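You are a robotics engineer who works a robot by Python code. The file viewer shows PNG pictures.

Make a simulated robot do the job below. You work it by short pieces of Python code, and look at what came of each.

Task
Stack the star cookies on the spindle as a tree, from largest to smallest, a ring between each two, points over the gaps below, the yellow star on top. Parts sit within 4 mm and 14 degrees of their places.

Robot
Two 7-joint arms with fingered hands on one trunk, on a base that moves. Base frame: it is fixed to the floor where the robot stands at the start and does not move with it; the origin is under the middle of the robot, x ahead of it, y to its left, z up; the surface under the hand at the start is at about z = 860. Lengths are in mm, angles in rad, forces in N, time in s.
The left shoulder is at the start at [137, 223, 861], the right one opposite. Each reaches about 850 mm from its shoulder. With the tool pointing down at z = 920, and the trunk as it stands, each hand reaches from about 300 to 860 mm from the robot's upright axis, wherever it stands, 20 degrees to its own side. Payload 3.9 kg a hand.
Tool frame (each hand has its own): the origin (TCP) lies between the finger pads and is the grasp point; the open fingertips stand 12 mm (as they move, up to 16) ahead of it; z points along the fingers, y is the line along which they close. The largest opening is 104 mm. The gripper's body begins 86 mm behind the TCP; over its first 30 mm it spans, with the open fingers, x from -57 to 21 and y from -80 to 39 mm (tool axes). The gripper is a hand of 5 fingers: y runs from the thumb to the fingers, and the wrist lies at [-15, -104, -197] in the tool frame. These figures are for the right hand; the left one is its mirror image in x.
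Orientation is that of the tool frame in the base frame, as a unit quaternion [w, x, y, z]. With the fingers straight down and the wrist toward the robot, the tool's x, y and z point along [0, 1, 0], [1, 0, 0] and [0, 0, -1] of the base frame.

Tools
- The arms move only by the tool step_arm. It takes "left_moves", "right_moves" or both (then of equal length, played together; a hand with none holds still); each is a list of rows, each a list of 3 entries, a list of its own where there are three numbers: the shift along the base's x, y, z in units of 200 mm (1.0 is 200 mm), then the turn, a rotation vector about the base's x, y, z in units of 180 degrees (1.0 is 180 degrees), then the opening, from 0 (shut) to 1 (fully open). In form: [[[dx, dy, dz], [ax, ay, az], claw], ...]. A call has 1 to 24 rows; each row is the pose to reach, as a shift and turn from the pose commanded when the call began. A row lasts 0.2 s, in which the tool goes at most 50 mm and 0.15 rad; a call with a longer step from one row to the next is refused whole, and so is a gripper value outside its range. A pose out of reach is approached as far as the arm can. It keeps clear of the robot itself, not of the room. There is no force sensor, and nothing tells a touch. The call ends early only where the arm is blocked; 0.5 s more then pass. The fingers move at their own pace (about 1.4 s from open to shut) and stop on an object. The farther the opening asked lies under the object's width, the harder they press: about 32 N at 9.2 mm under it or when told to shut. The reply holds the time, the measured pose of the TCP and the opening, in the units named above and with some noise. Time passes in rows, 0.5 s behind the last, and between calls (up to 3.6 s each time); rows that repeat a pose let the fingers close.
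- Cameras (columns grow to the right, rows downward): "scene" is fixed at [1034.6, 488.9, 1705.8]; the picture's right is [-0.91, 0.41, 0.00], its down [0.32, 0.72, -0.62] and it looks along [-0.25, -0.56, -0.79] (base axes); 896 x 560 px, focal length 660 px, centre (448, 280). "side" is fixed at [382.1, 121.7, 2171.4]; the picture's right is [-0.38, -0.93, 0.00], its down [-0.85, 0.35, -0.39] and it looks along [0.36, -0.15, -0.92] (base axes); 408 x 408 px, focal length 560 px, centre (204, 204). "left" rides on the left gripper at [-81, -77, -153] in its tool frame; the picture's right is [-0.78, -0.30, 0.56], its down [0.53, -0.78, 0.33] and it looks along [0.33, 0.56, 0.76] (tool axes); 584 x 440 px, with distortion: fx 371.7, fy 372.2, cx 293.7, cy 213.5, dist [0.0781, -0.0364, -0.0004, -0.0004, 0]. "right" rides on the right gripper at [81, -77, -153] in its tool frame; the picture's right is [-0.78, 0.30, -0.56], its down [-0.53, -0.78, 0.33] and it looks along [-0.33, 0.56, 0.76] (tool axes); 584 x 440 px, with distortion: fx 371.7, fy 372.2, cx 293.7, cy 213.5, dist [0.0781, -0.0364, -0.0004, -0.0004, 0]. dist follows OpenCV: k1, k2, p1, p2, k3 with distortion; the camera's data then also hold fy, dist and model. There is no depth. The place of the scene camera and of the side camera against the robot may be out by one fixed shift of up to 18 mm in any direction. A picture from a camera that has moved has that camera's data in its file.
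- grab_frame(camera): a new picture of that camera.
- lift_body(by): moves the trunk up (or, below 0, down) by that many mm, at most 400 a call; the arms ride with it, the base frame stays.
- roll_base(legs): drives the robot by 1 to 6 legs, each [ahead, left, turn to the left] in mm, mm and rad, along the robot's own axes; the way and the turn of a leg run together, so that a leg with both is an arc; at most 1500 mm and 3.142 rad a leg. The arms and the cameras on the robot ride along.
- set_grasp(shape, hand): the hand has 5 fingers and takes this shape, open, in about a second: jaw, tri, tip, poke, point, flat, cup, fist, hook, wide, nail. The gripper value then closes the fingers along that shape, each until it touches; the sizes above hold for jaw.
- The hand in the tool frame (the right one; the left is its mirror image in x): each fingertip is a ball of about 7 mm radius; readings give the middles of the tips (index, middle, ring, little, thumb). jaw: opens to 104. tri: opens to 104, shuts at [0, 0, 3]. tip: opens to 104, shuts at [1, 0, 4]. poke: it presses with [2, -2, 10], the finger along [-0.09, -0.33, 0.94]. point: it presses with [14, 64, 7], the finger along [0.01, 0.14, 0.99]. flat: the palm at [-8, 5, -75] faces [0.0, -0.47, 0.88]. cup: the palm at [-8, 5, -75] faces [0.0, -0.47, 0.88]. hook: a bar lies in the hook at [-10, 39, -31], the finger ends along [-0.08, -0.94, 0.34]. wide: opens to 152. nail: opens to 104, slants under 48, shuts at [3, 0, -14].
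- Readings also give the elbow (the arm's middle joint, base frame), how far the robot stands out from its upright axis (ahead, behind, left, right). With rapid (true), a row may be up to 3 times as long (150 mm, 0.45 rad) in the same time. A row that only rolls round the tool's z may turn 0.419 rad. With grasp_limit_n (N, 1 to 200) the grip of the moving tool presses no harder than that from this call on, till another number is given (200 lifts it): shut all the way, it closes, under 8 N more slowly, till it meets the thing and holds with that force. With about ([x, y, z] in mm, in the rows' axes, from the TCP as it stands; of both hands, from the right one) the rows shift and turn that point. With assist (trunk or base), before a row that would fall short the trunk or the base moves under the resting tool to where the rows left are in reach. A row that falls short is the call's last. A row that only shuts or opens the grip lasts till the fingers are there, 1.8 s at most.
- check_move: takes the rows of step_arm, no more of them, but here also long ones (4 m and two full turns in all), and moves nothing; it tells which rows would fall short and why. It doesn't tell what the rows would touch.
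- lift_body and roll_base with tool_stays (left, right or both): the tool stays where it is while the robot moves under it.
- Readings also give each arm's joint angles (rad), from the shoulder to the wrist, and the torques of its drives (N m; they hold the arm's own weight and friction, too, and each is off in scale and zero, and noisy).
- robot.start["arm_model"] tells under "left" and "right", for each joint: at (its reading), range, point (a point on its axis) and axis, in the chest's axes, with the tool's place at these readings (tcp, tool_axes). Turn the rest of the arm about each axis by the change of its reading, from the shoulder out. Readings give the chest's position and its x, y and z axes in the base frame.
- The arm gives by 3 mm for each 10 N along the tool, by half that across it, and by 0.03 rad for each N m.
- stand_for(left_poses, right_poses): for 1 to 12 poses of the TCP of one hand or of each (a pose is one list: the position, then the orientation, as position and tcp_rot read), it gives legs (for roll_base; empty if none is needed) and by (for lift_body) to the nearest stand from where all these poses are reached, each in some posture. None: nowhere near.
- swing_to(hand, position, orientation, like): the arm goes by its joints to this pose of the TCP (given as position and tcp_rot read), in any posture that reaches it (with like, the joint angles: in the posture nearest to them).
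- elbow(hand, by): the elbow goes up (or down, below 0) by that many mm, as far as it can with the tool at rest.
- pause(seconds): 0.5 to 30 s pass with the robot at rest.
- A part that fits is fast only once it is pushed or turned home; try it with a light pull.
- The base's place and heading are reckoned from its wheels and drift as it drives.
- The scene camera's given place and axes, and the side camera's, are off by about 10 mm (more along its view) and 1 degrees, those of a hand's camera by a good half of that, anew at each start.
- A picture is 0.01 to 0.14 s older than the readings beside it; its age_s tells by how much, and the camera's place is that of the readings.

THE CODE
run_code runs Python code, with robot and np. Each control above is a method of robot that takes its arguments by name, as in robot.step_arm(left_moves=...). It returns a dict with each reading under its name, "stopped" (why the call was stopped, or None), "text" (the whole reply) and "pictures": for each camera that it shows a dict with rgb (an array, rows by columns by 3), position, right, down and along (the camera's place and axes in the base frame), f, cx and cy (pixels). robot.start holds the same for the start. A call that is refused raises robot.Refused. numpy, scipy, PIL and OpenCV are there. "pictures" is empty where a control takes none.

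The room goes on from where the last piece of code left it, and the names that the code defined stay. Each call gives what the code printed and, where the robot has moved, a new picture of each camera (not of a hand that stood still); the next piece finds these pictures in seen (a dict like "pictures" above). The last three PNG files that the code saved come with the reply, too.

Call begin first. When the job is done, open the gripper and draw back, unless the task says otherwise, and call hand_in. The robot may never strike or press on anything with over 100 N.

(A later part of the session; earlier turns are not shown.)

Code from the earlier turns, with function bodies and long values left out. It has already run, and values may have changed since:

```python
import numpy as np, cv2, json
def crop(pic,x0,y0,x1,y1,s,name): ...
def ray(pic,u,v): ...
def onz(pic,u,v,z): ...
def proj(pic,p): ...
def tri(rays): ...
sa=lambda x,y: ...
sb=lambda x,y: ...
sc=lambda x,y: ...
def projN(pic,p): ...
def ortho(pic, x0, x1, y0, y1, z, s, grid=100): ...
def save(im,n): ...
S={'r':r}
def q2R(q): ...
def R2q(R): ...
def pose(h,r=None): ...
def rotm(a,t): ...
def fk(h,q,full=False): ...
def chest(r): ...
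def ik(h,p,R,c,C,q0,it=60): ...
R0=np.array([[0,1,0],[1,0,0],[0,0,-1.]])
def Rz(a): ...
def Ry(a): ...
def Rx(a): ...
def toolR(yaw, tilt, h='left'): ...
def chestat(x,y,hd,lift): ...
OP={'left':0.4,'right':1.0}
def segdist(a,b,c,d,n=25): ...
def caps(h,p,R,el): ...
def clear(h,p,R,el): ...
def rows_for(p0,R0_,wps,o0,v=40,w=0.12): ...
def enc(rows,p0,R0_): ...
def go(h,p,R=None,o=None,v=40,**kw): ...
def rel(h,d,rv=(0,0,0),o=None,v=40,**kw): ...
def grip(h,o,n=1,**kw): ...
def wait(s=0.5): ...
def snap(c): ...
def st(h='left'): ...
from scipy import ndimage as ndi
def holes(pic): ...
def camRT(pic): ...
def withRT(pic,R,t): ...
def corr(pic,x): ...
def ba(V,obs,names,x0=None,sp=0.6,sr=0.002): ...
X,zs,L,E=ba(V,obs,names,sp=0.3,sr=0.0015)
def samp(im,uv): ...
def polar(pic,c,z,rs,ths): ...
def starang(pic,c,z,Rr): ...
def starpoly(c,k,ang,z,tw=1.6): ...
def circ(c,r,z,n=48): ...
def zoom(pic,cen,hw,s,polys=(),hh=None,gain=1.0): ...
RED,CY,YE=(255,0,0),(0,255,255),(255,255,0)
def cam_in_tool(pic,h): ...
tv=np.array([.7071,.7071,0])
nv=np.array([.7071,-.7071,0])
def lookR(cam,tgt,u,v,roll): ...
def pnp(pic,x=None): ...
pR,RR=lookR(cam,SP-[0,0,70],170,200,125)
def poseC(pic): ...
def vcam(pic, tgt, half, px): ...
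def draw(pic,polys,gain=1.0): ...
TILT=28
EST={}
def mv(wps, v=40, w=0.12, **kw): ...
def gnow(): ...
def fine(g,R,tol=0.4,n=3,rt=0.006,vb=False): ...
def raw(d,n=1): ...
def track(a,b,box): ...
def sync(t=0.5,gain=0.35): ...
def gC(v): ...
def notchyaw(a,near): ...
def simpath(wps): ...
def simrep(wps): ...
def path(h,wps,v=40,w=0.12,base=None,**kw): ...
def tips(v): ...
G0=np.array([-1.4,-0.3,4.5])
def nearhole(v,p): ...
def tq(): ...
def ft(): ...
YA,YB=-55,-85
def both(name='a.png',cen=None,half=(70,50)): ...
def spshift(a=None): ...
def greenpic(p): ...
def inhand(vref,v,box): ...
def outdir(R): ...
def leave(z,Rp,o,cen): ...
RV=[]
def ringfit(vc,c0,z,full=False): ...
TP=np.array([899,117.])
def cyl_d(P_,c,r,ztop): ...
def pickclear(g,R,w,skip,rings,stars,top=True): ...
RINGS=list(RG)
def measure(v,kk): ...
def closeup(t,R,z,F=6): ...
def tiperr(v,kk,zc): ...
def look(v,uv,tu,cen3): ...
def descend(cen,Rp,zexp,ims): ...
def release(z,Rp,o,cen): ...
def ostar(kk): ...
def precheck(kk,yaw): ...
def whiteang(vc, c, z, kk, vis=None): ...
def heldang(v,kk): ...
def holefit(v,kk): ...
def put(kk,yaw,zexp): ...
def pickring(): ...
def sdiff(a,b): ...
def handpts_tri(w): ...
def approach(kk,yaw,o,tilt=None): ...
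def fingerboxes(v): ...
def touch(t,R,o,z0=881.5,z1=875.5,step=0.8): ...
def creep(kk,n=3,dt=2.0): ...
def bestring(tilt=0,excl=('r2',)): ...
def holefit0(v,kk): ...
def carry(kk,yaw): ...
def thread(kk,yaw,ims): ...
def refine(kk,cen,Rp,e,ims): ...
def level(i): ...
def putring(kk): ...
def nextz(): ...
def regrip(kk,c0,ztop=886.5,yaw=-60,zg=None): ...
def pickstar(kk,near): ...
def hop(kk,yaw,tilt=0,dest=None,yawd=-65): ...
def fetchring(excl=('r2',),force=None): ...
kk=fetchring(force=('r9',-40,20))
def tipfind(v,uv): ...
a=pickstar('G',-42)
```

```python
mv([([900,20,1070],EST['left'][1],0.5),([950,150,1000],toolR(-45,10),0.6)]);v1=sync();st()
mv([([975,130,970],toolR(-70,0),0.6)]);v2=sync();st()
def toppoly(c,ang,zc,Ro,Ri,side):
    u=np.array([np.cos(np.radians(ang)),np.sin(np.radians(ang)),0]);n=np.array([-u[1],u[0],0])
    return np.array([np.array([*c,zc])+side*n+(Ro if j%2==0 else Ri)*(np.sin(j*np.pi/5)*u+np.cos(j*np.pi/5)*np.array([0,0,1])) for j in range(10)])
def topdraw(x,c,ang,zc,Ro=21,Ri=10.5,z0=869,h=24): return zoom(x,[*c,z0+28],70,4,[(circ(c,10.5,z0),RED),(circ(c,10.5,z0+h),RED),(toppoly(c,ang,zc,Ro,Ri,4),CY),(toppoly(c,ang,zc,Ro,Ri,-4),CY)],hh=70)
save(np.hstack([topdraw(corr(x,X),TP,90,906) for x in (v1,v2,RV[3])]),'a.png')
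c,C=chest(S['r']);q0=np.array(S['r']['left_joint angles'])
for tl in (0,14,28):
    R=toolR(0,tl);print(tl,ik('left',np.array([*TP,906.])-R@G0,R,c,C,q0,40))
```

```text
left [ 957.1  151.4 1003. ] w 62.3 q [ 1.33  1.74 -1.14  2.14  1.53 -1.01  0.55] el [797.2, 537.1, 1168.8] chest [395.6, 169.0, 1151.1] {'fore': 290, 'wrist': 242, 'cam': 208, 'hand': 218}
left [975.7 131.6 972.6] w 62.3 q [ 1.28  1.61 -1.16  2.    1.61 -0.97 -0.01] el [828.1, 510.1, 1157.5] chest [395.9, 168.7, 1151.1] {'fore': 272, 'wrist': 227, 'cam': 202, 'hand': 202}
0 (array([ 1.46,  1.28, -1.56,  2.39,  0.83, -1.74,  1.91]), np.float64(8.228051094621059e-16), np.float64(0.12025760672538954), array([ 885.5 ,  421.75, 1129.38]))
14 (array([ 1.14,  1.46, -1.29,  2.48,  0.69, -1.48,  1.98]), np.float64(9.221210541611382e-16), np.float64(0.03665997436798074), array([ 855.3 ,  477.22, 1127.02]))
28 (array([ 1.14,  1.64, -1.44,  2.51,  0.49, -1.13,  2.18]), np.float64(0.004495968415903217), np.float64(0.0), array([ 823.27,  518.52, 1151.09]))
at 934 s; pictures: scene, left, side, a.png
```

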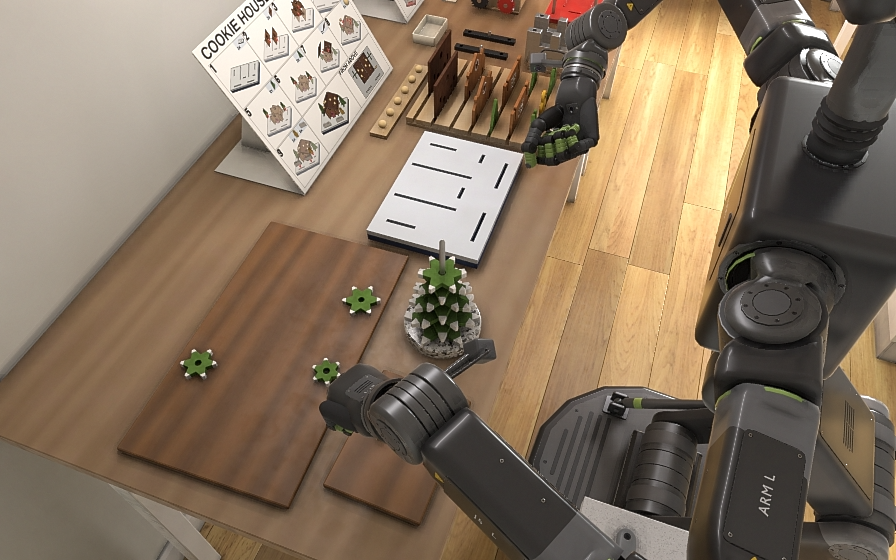

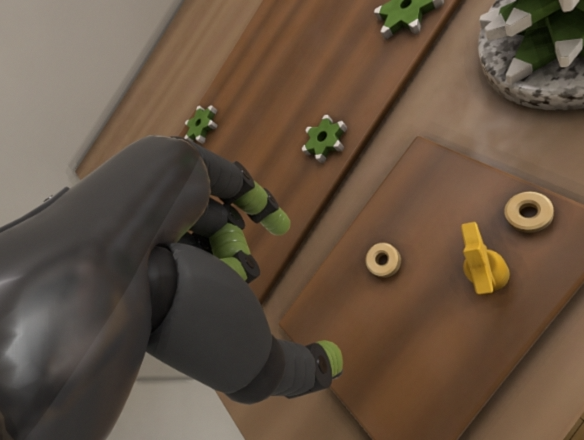

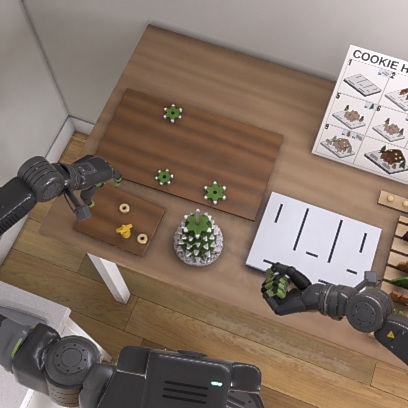

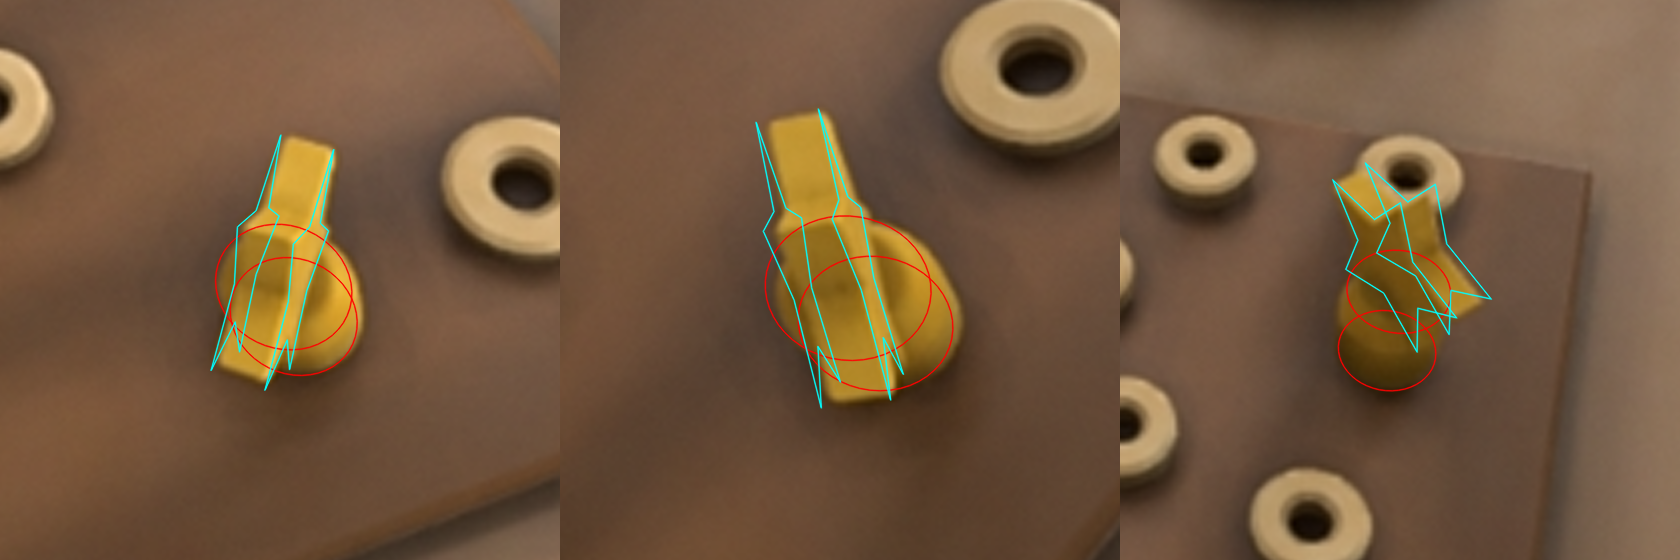

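```python
TP=np.array([898.2,116.8]);R=toolR(-6,0)
wps=[([930,120,985],toolR(-35,0),0.3),([*TP,985],R,0.3),([*TP,945],R,0.3,15)]
p0,R_=EST['left'];W=[(np.array(a[0],float)-a[1]@G0,a[1],0.3) for a in wps+[([*TP,906],R,0.3)]]
txt=robot.check_move(left_moves=enc(rows_for(p0,R_,W,0.3,40,0.15),p0,R_))['text'];print(txt)
if txt.startswith('every'):
    mv(wps);v=sync();st();print(gC(v))
    save(topdraw(corr(v,X),TP,90,905.5,20.5,10.5,h=21),'a.png')
```

```text
every row is in reach
left fingertips at the last pose, as now bent (base frame): [[935.0, 115.0, 908.0], [894.0, 127.0, 959.0], [893.0, 144.0, 967.0], [893.0, 156.0, 974.0], [859.0, 123.0, 909.0]]
left [897.1 117.8 953.9] w 33.7 q [ 1.27  1.32 -1.19  2.44  0.9  -1.78  1.71] el [877.0, 433.9, 1121.4] chest [396.0, 167.9, 1152.9] {'fore': 150, 'wrist': 133, 'cam': 65, 'hand': 141}
[898.5  116.99 947.5 ]
at 938 s; pictures: scene, left, side, a.png
```

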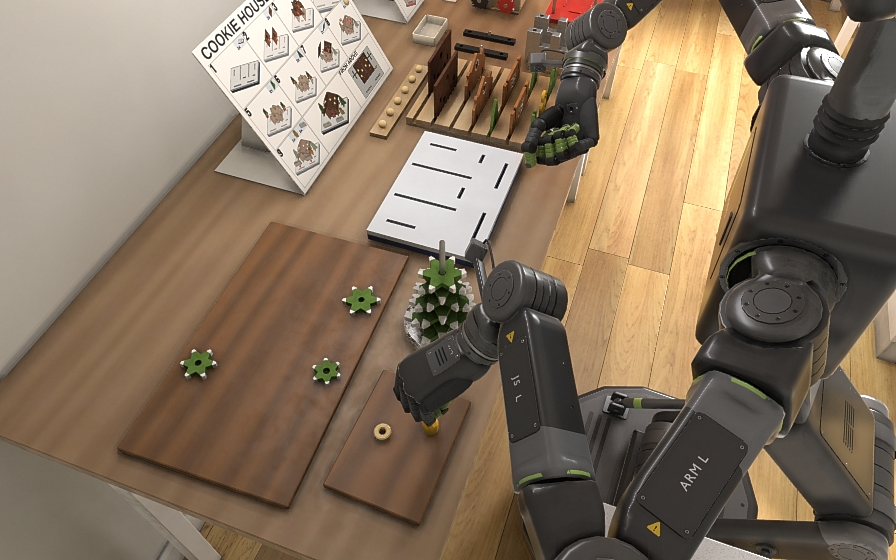

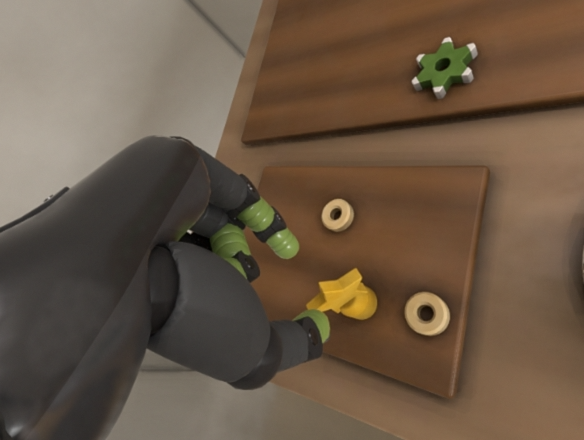

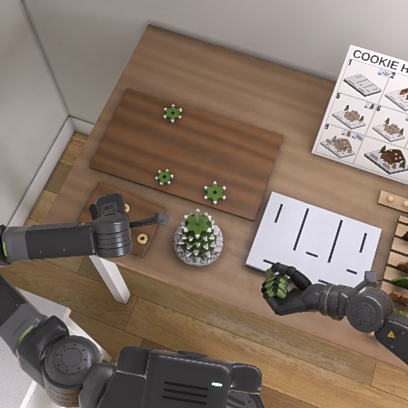

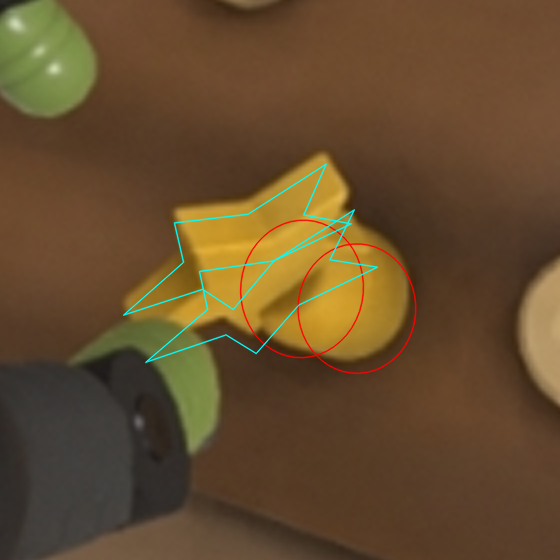

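```python
t=np.array([900.0,117.0])
mv([([*t,920],R,0.3,8),([*t,906],R,0.3,4)]);v0=sync(gain=0);st()
grip('left',0.0,grasp_limit_n=5);va=sync(1.0,gain=0);print(S['r']['left_width'],ft().ravel())
mv([([*t,910],R,0,2),([*t,917],R,0,4)]);vb=sync(1.0,gain=0);vc_=sync(5,gain=0);print(S['r']['left_width'],ft().ravel())
save(np.hstack([zoom(x,(305,285),70,3) for x in (v0,va,vb,vc_)]),'a.png')
```

```text
left [898.1 118.2 912. ] w 33.7 q [ 1.17  1.32 -1.25  2.42  0.77 -1.71  1.75] el [877.5, 435.2, 1114.4] chest [396.0, 167.9, 1152.9] {'fore': 136, 'wrist': 133, 'cam': 55, 'hand': 141}
4.2 [ -0.4   7.    3.9   0.3 -12.8   3.1]
4.2 [ -0.4   7.    3.9   0.3 -12.8   3.1]
at 951 s; pictures: scene, left, side, a.png
```

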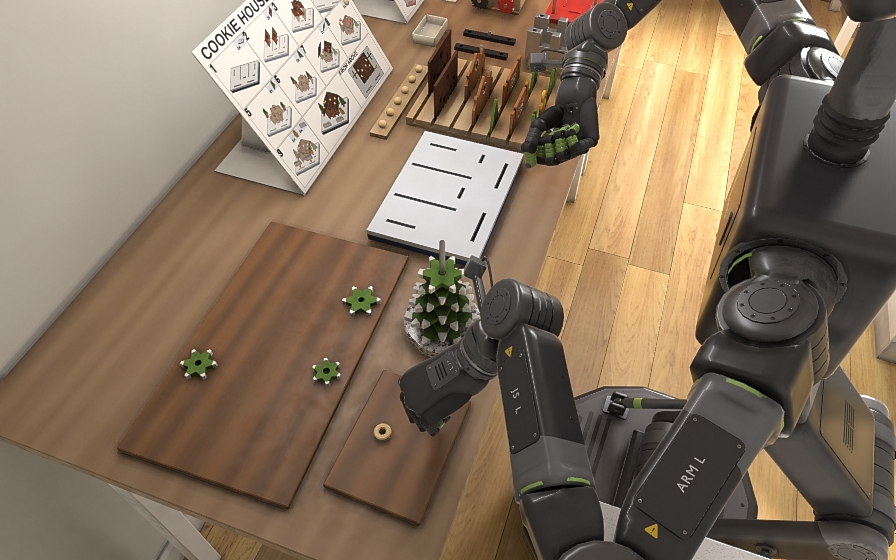

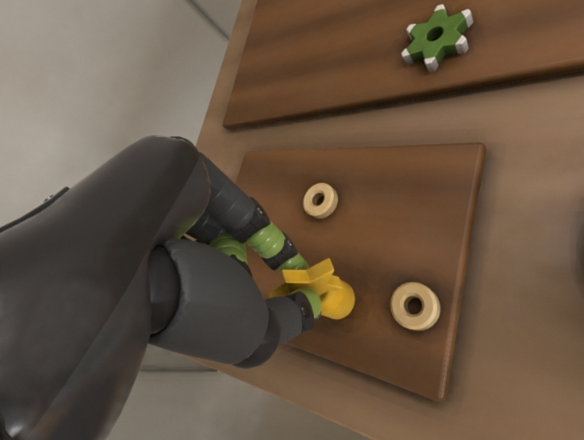

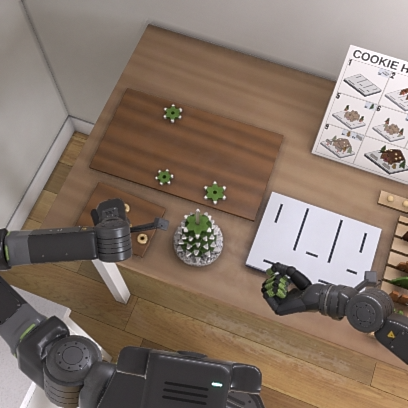

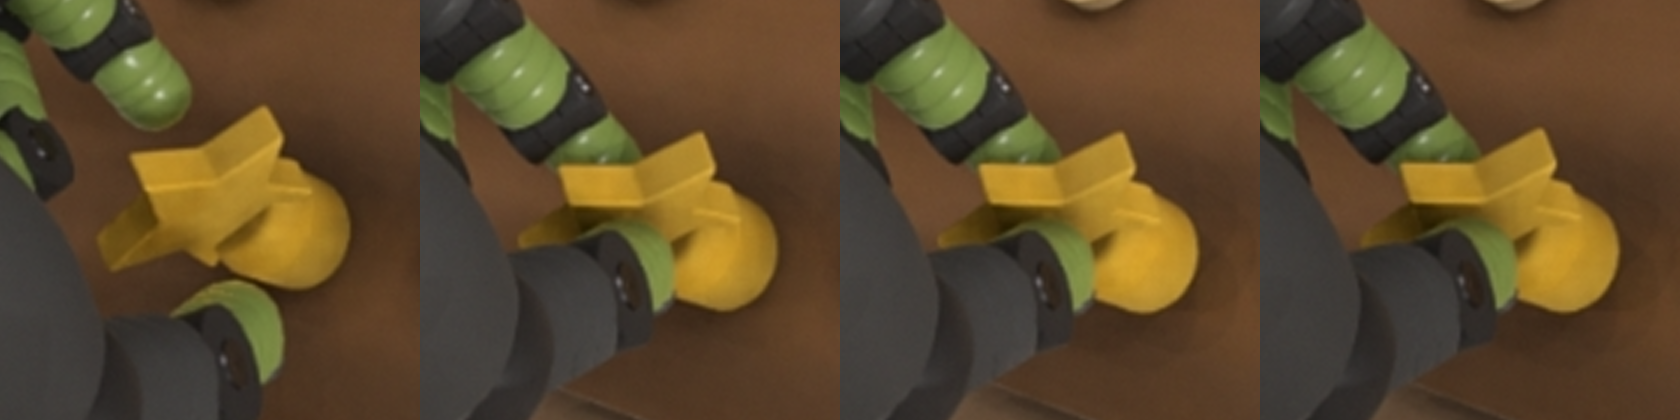

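```python
TP=np.array([1125.,62.]);Rt=toolR(-42,0)
mv([([*t,928],R,0,4),([960,125,928],toolR(-20,0),0,12),([*TP,928],Rt,0,15)],w=0.08);v=sync(0.5,0.5)
mv([([*TP,911],Rt,0,4)]);v0=sync(0.5,0.3);t0=tq();zz=908.5
while True:
    mv([([*TP,zz],Rt,0)],v=2);v=sync(0,gain=0);d=t0-tq();s_=track(v0,v,(315,262,345,300));print(zz,gC(v),d[[0,2,5]],s_)
    if (d[0]>1.3 and d[2]>0.6) or np.linalg.norm(s_)>0.8 or zz<904.5: break
    zz-=1
mv([([*TP,zz+0.5],Rt,0)]);grip('left',0.3);v1=sync(0.5,gain=0)
mv([([*TP,zz+35],Rt,0.3,6),([*TP,975],Rt,0.4,15)]);v2=sync();TPA=-42+90
save(np.hstack([zoom(x,(320,295),70,3) for x in (v,v1,v2)]),'a.png')
```

```text
908.5 [1124.5    63.32  909.21] [ 0.39 -0.09  0.02] [-0.01  0.06]
907.5 [1125.97   62.15  907.89] [0.63 0.07 0.  ] [-0.12  0.08]
906.5 [1123.78   62.4   907.38] [1.22 1.33 0.13] [-0.24  0.09]
905.5 [1123.71   62.56  907.23] [0.95 1.26 0.21] [-0.35 -0.05]
904.5 [1123.14   62.92  907.6 ] [2.64 1.42 0.19] [-0.59 -0.51]
at 966 s; pictures: scene, left, side, a.png
```

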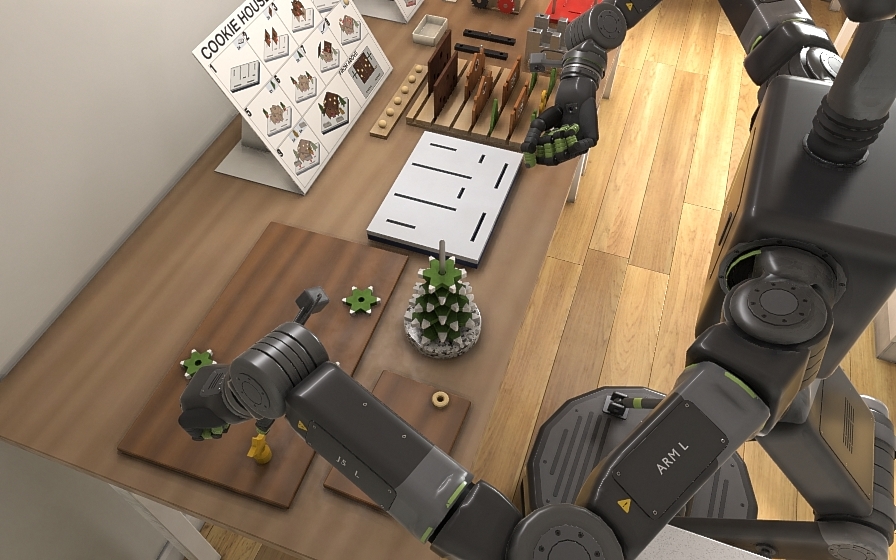

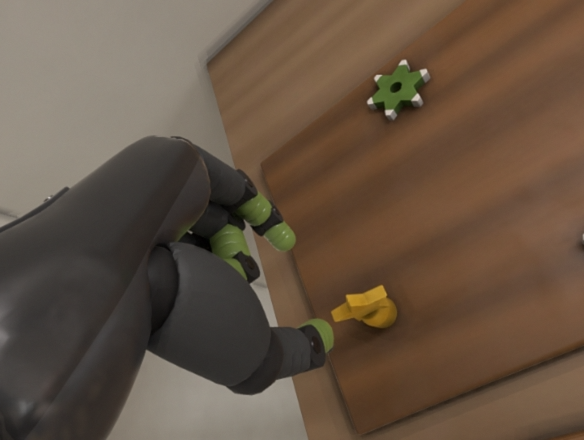

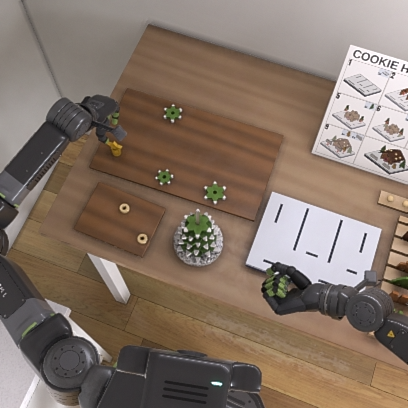

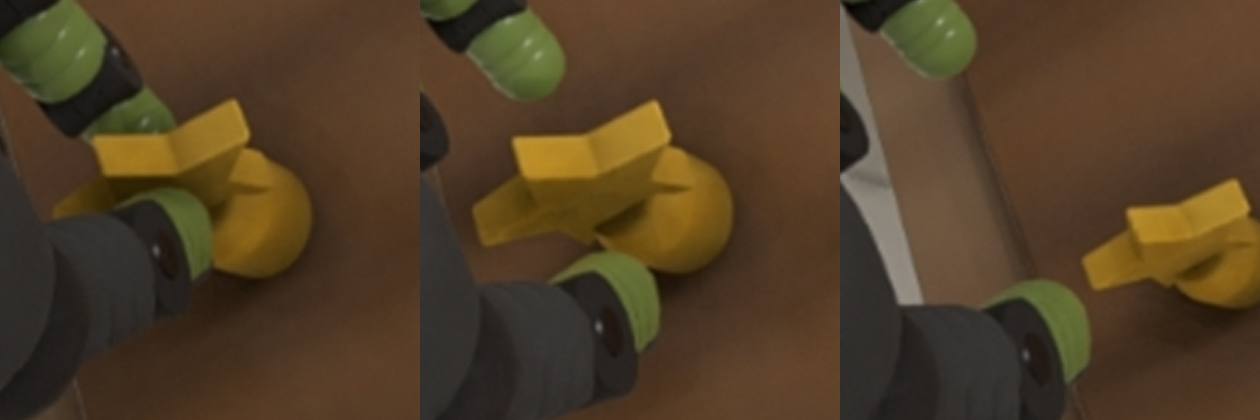

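```python
kk=fetchring(force=('r2',-58,20))
putring(kk)
```

```text
r2 -58 clearance 20
  pedestal [ 0.79 -1.91] 92
r2 aim [ 0.52 -1.17] [-0.56 -0.79] elbow [853.2, 483.0, 1130.3]
  z 880.8 stated 881.0 dtq [0.5  0.33 0.13] index [ 0.03 -0.03] thumb [-0.03  0.08]
  z 880.0 stated 879.8 dtq [0.48 0.31 0.04] index [ 0.03 -0.02] thumb [0.   0.15]
  z 879.2 stated 879.3 dtq [0.38 0.39 0.13] index [-0.01 -0.02] thumb [0.01 0.17]
  z 878.4 stated 879.2 dtq [ 0.5   0.15 -0.04] index [ 0.03 -0.03] thumb [0.01 0.15]
  z 877.6 stated 877.7 dtq [ 0.74  0.45 -0.05] index [ 0.03 -0.06] thumb [-0.05  0.08]
  z 876.8 stated 876.9 dtq [0.47 1.17 0.18] index [ 0.03 -0.08] thumb [-0.47  0.12]
  z 876.0 stated 877.5 dtq [0.52 0.69 0.2 ] index [0.13 0.19] thumb [0.32 0.3 ]
  lifted [-1.01 -0.31] 0.78 [301.91 282.87] 17.0
  regrip aim [-0.02 -1.72  0.33 -1.57]
  lateral -0.31
  hold [301.81 283.7 ] w 15.7 gap 32.5
  hold [301.96 283.62] w 15.7 gap 32.5
  hold [301.8  282.81] w 16.8 gap 32.1
  hold [302.01 282.59] w 16.8 gap 32.1
  hold [302.01 282.59] w 16.8 gap 32.1
  hold [302.04 283.94] w 16.6 gap 33.6
Traceback (most recent call last):
  File "code75", line 2, in <module>
    kk=fetchring(force=('r2',-58,20))
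  File "code67", line 22, in fetchring
    regrip(kk,RG[PED],zg=883.5);RINGS.remove(kk);return kk
    ~~~~~~^^^^^^^^^^^^^^^^^^^^^
  File "code65", line 18, in regrip
    if dd>0.6 or holefit(vc_,kk)[1]<0.45: raise RuntimeError('creeps')
                                          ^^^^^^^^^^^^^^^^^^^^^^^^^^^^
RuntimeError: creeps
at 1015 s; pictures: scene, left, side, a.png, b.png
```

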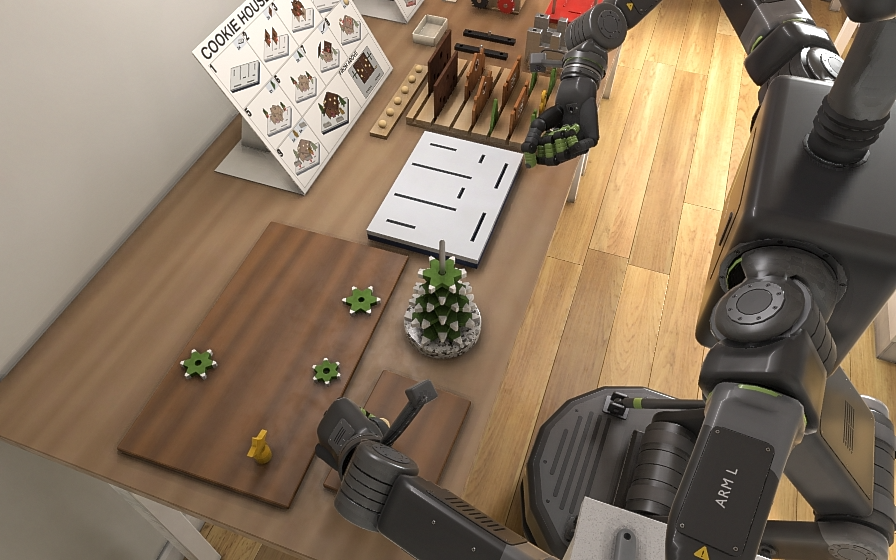

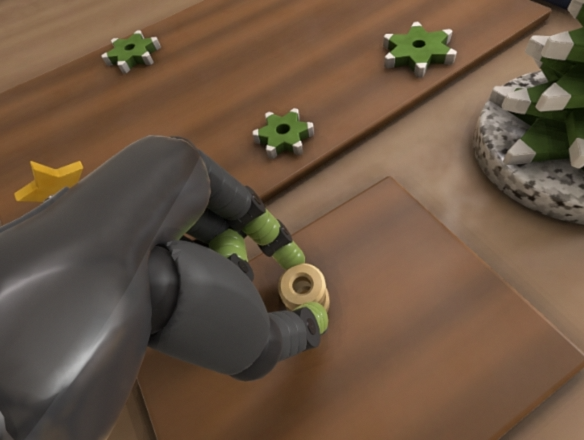

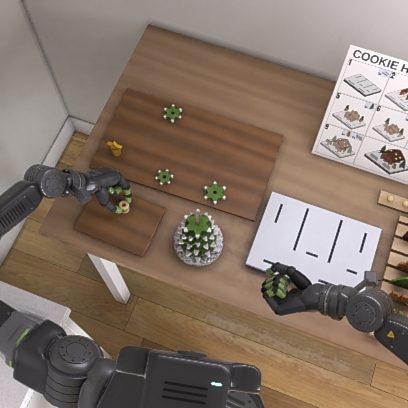

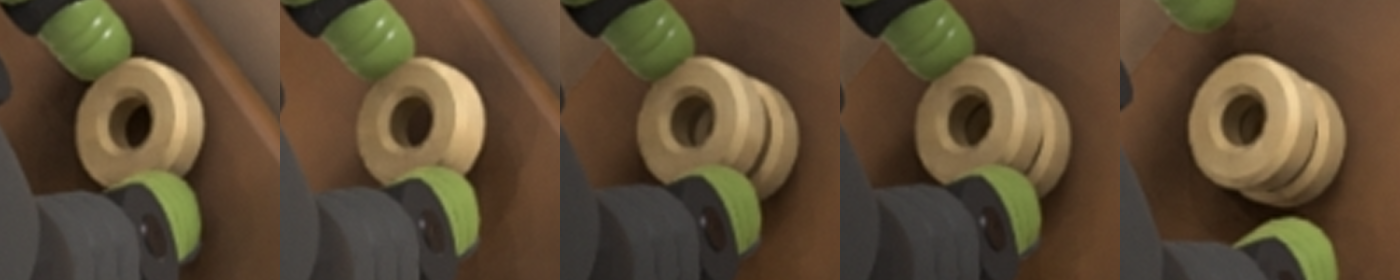

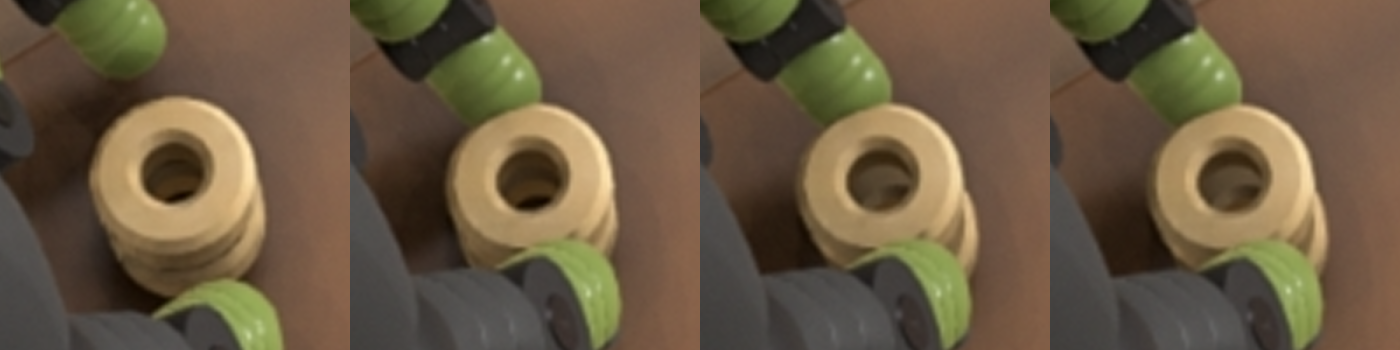

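```python
vr=sync(0.5,gain=0);tr=[]
for i in range(4):
    v=sync(3,gain=0);tr.append(track(vr,v,(286,268,318,298)));print(tr[-1],track(vr,v,(262,225,290,252)),S['r']['left_width'])
if np.abs(tr).max()<0.8:
    kk='r2';RINGS.remove(kk);putring(kk)
```

```text
[-0.01  0.06] [-0.02 -0.03] 16.6
[-0.01  0.06] [-0.03 -0.02] 16.6
[-0.02  0.05] [-0.01 -0.03] 16.6
[-0.01  0.04] [-0.03 -0.01] 16.6
  held [-2.17  0.73] q 0.83 [302.87 282.7 ] 16.6
  hole off [-2.25  1.47] q 0.86 tip-hole [-0.21  0.34] bright 157
at 1046 s; pictures: scene, left, side, put_ring.png
```

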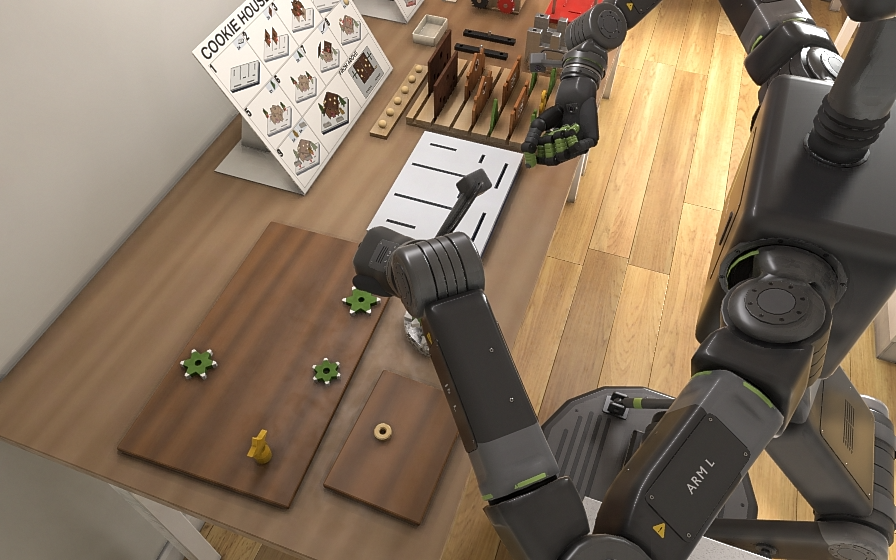

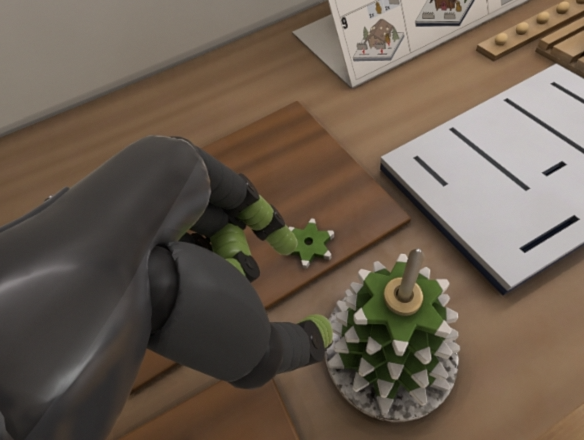

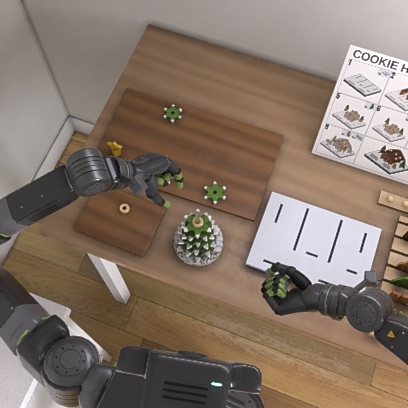

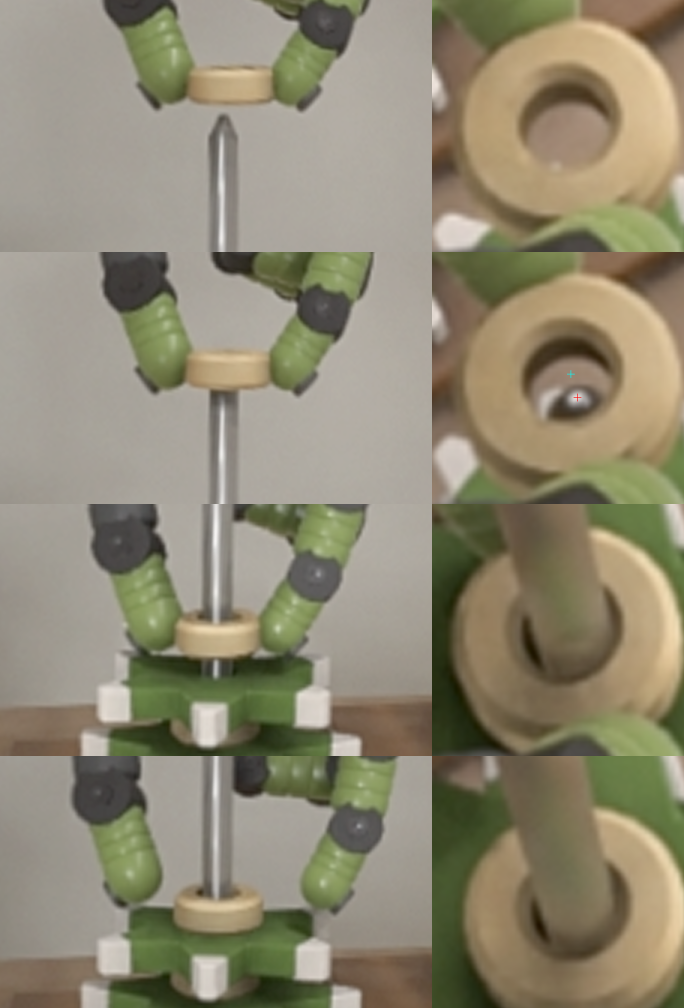

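```python
mv([([900,-30,1070],toolR(-80,TILT),0.48),([925,-110,1030],toolR(-113,TILT),0.48)])
a=pickstar('H',-113);st();put('H',YB+0.5-a,nextz())
```

```text
H yaw -113.3 ik 0.000 margin 0.47 elbow [ 873.  167. 1064.] {'fore': 118, 'wrist': 150, 'cam': 104, 'hand': 129}
H aim [-1.01  0.15] [ 0.14 -0.43] elbow [876.0, 173.6, 1060.3]
  z 880.8 stated 880.5 dtq [ 0.   -0.13 -0.04] index [-0.05 -0.02] thumb [0.14 0.12]
  z 880.0 stated 880.4 dtq [-0.38 -0.03  0.02] index [-0.04 -0.01] thumb [ 0.09 -0.08]
  z 879.2 stated 880.4 dtq [-0.12 -0.11 -0.01] index [-0.01 -0.01] thumb [ 0.09 -0.06]
  z 878.4 stated 880.3 dtq [-0.21  0.2  -0.01] index [-0.03  0.01] thumb [0.19 0.04]
  z 877.6 stated 878.1 dtq [ 0.92  0.84 -0.16] index [-1.25 -1.64] thumb [0.57 0.69]
  hold [299.08 284.07] w 34.8 gap 49.3
  hold [299.09 284.08] w 34.8 gap 49.3
  hold [299.06 284.07] w 34.8 gap 49.3
in hand 0.2 0.91
left [ 915.  -129.6  888.2] w 34.8 q [ 1.29  0.48 -1.07  0.76  1.91 -1.54 -0.81] el [876.4, 173.6, 1062.7] chest [395.1, 165.4, 1153.3] {'fore': 121, 'wrist': 149, 'cam': 102, 'hand': 128}
  held [ 0.75 -0.11] q 0.81 [298.75 284.4 ] 34.8
  hole off [ 0.8  -0.27] q 0.88 tip-hole [-0.74  0.03] bright 134
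  z 1015.6 stated [ 810.1  -41.1 1014.8] dtq [ 0.66  0.77 -0.12]
  z 1014.6 stated [ 811.6  -39.7 1014.3] dtq [ 0.51  0.6  -0.14]
  z 1013.6 stated [ 811.2  -42.1 1013.8] dtq [ 0.25  0.68 -0.1 ]
  z 1012.6 stated [ 812.2  -41.1 1013.2] dtq [1.5  0.86 0.1 ]
H seated at 1012.6 width 29.2
at 1087 s; pictures: scene, left, side, b.png, put_star.png
```

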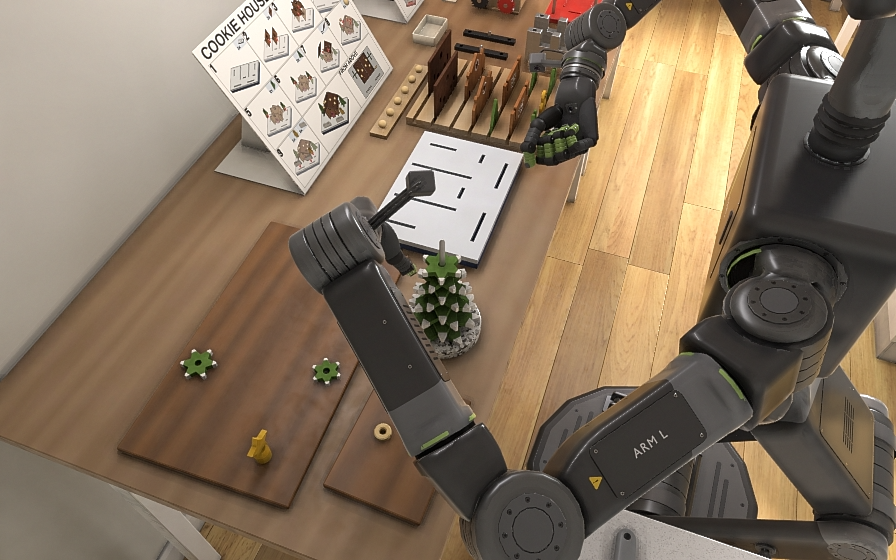

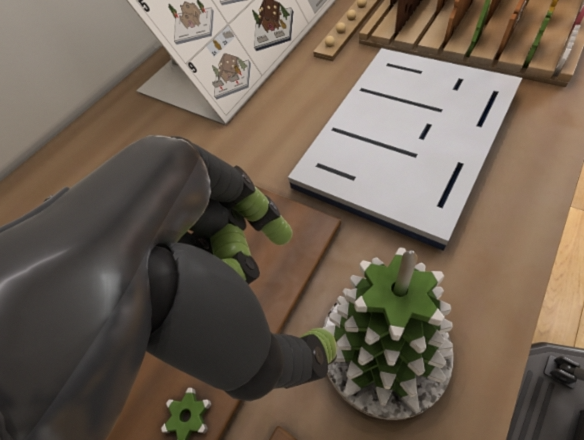

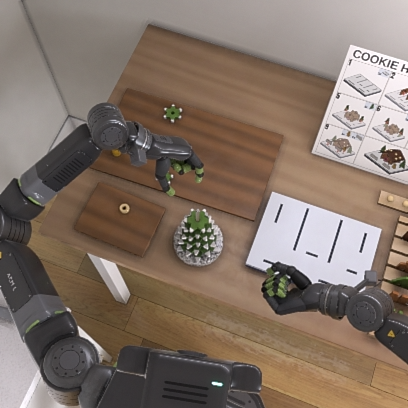

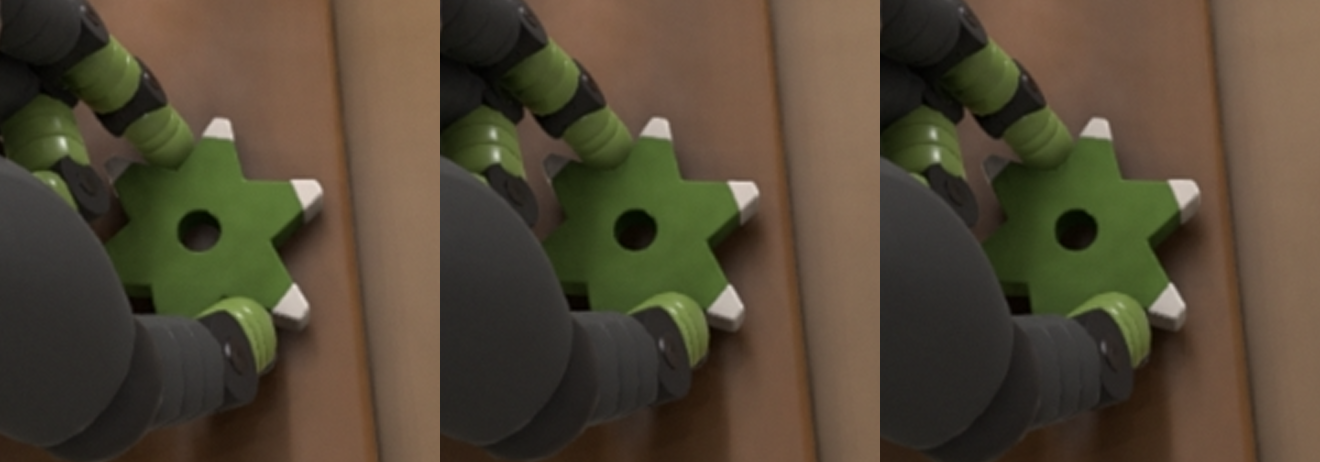

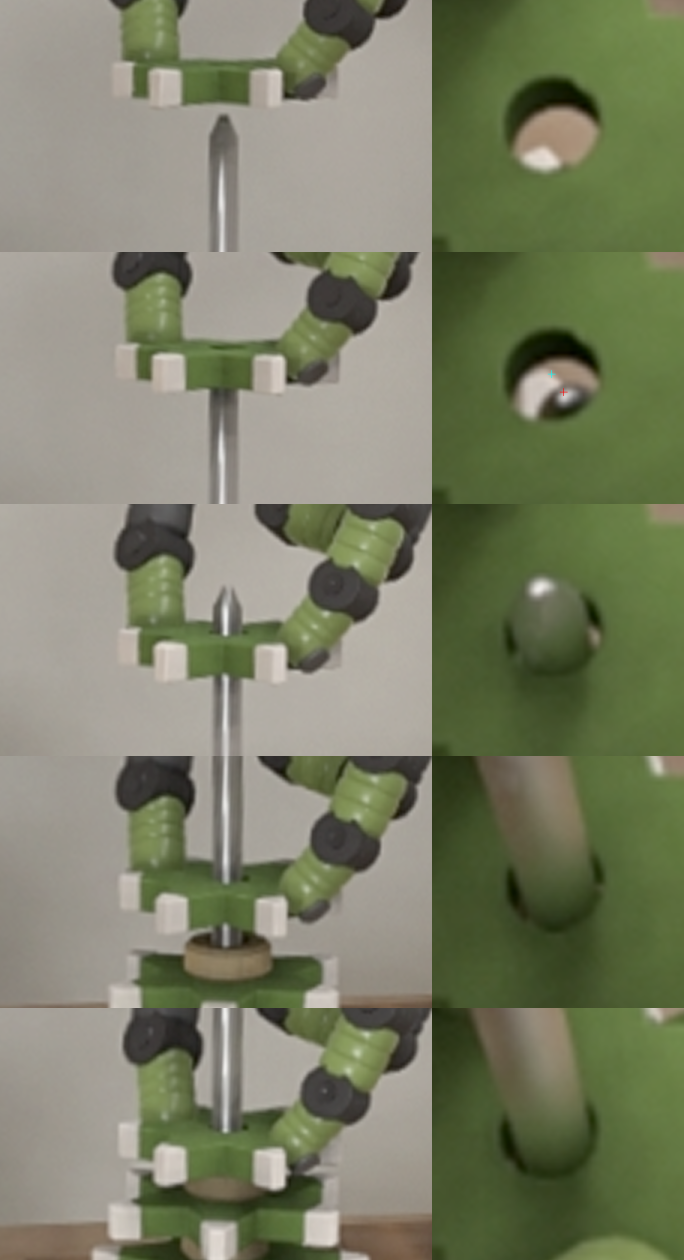

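```python
mv([([900,0,1130],toolR(-70,TILT),0.5),([1000,40,1130],toolR(-60,20),0.9)]);REF=[sync()];REFS=snap('scene');STAND=list(S['r']['robot x, y, heading'])
mv([([900,0,1250],toolR(-50,10),0.9)]);st()
qL_work=list(S['r']['left_joint angles']);qR_obs=list(S['r']['right_joint angles']);pR_obs=pose('right')
def nt(n,t,z): return n*nv+t*tv+np.array([0,0,z])
def findlook(cam,tgt,u=150,v=150,rolls=range(-180,180,15)):
    c,C=chest(S['r']);q0=np.array(S['r']['right_joint angles']);out=[]
    for roll in rolls:
        p,R=lookR(cam,tgt,u,v,roll);q,e,mg,el=ik('right',p,R,c,C,q0,50)
        if e<0.003: out.append((mg-0.15*np.abs(q-q0).max(),roll,mg,p,R,q,el))
    out.sort(key=lambda a:-a[0]);return out
o=findlook(nt(330,-120,1350),nt(-50,-1100,0))
for a in o[:4]: print(a[1],round(a[2],2),a[3]@nv,a[3]@tv,a[3][2],a[5],a[6])
```

```text
left [ 903.1   -1.4 1254.7] w 93.9 q [ 1.96  0.92 -1.    1.68  1.54 -1.79  0.78] el [901.2, 318.4, 1233.2] chest [394.3, 167.6, 1152.3] {'fore': 328, 'wrist': 284, 'cam': 329, 'hand': 223}
at 1091 s; pictures: scene, left, side
```

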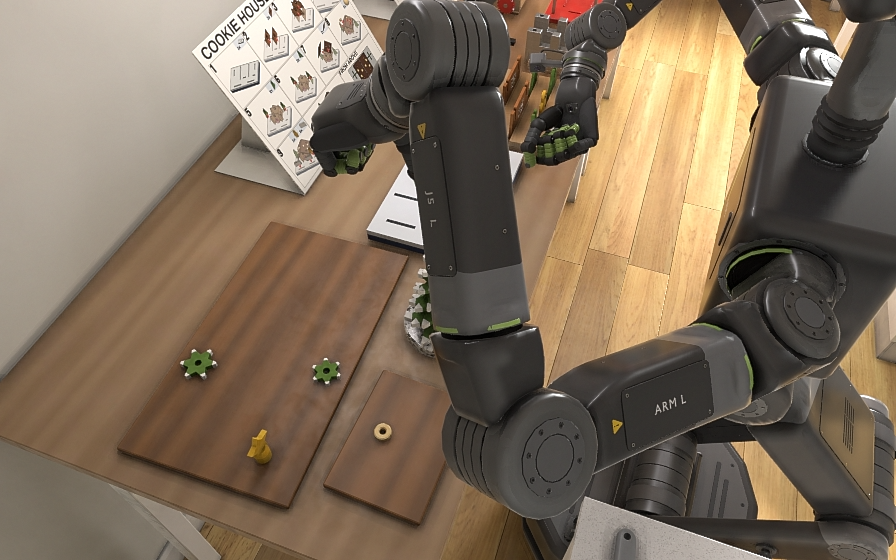

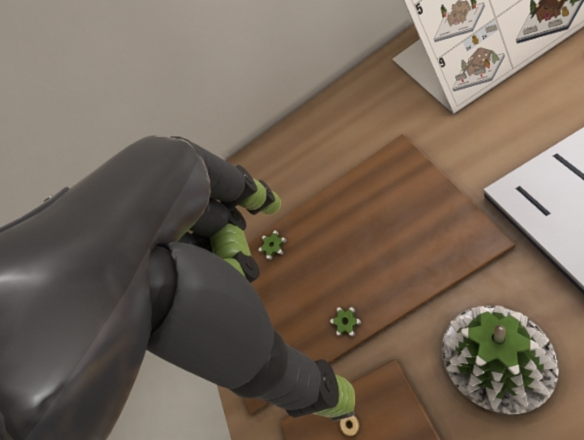

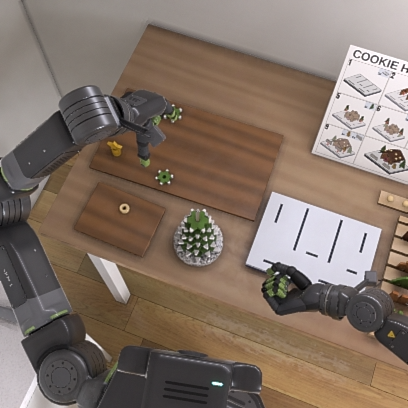

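```python
def chk(h,wps,v=60,w=0.2):
    p0,R_=pose(h);rows=rows_for(p0,R_,wps,OP[h],v,w)
    if len(rows)>24: rows=rows[1::2]+rows[-1:]
    return robot.check_move(**{h+'_moves':enc(rows[-24:],p0,R_)})['text'].split('\n')[0]
wait(0.5)
wps=[(pR+[0,0,120]-40*tv,RR,1.0),(nt(640,120,1330),toolR(-50,0,'right'),1.0),(nt(520,-120,1280),toolR(-100,0,'right'),1.0),(nt(300,-260,1230),toolR(-140,0,'right'),1.0)]
tx=chk('right',wps,120,0.3);print(tx)
FV=[]
if tx.startswith('every'):
    path('right',wps);wait(0.5);st('right');FV.append(snap('right'))
```

```text
right hand would fall short: row 15, 16, 17 (row 15: joint 1, 6 at its end (1 is at the shoulder); short by 83.0 mm and 0.244 rad; another posture of the arm reaches the last pose; with assist the robot looks for a place from which the rows are in reach)
at 1091 s; pictures: scene, side
```

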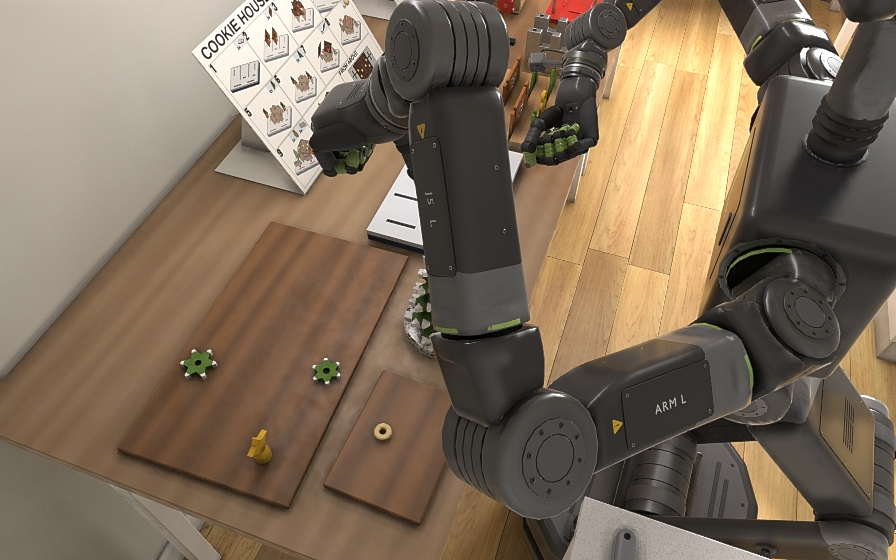

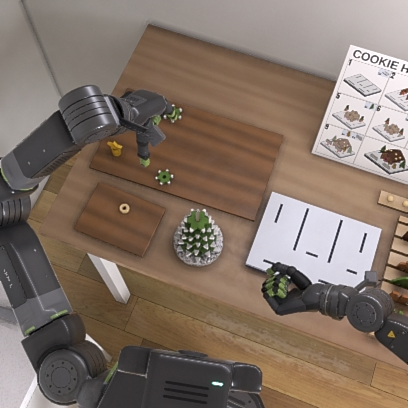

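```python
def toolP(yaw,pitch,tilt=0,h='right'): return Rz(yaw)@Ry(-pitch)@R0@Ry(-tilt if h=='left' else tilt)
wps=[(pR+[0,0,120]-40*tv,RR,1.0),(nt(660,120,1300),toolP(-50,15),1.0),(nt(560,-200,1280),toolP(-100,25),1.0),(nt(280,-420,1230),toolP(-145,25),1.0)]
tx=chk('right',wps,120,0.3);print(tx)
FV=[]
if tx.startswith('every'):
    path('right',wps);wait(0.5);st('right');FV.append(snap('right'))
```

```text
every row is in reach
right [-100.9 -492.9 1228.2] w 0.2 q [ 2.22  1.81 -1.22  1.57 -2.88  1.82 -2.48] el [-13.7, -196.5, 1126.3] chest [392.1, 166.5, 1154.6] {'fore': 788, 'wrist': 849, 'cam': 857, 'hand': 939}
at 1103 s; pictures: scene, right, side
```

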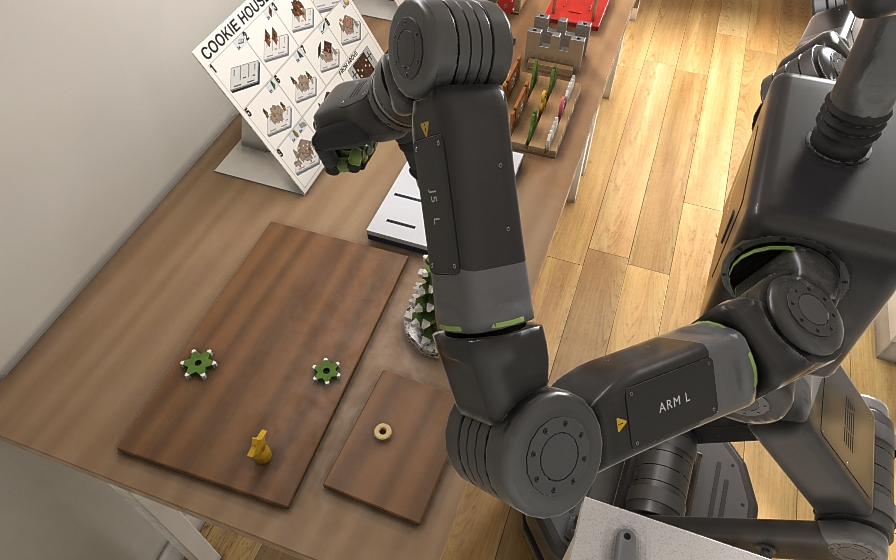

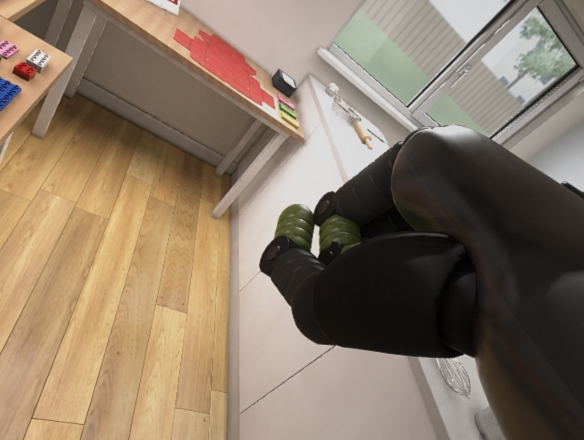

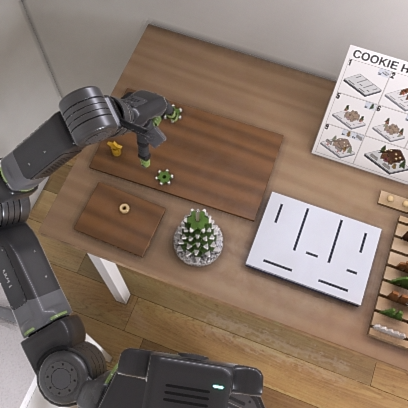

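```python
def floormap(pic,n0,n1,t0,t1,s,z=4,grid=200):
    ns=np.arange(n1,n0,-1/s);ts=np.arange(t1,t0,-1/s);N,T=np.meshgrid(ns,ts,indexing='ij')
    pts=N[...,None]*nv+T[...,None]*tv+[0,0,z];uv=projN(pic,pts).astype(np.float32)
    im=cv2.remap(pic['rgb'],uv[...,0],uv[...,1],cv2.INTER_CUBIC).copy()
    for x in np.arange(np.ceil(n0/grid)*grid,n1,grid):
        r_=int(round((n1-x)*s));cv2.line(im,(0,r_),(12,r_),(0,255,255),1);cv2.putText(im,str(int(x)),(14,r_+4),0,0.4,(0,0,255),1)
    for y in np.arange(np.ceil(t0/grid)*grid,t1,grid):
        c_=int(round((t1-y)*s));cv2.line(im,(c_,0),(c_,12),(0,255,255),1);cv2.putText(im,str(int(y)),(c_-15,24),0,0.4,(0,0,255),1)
    return im
f=FV[-1]
crop(f,0,80,260,270,5,'a.png');crop(f,0,250,260,440,5,'b.png')
save(floormap(f,-700,800,-3000,0,0.5),'c.png')
```

```text
at 1103 s; pictures: a.png, b.png, c.png
```

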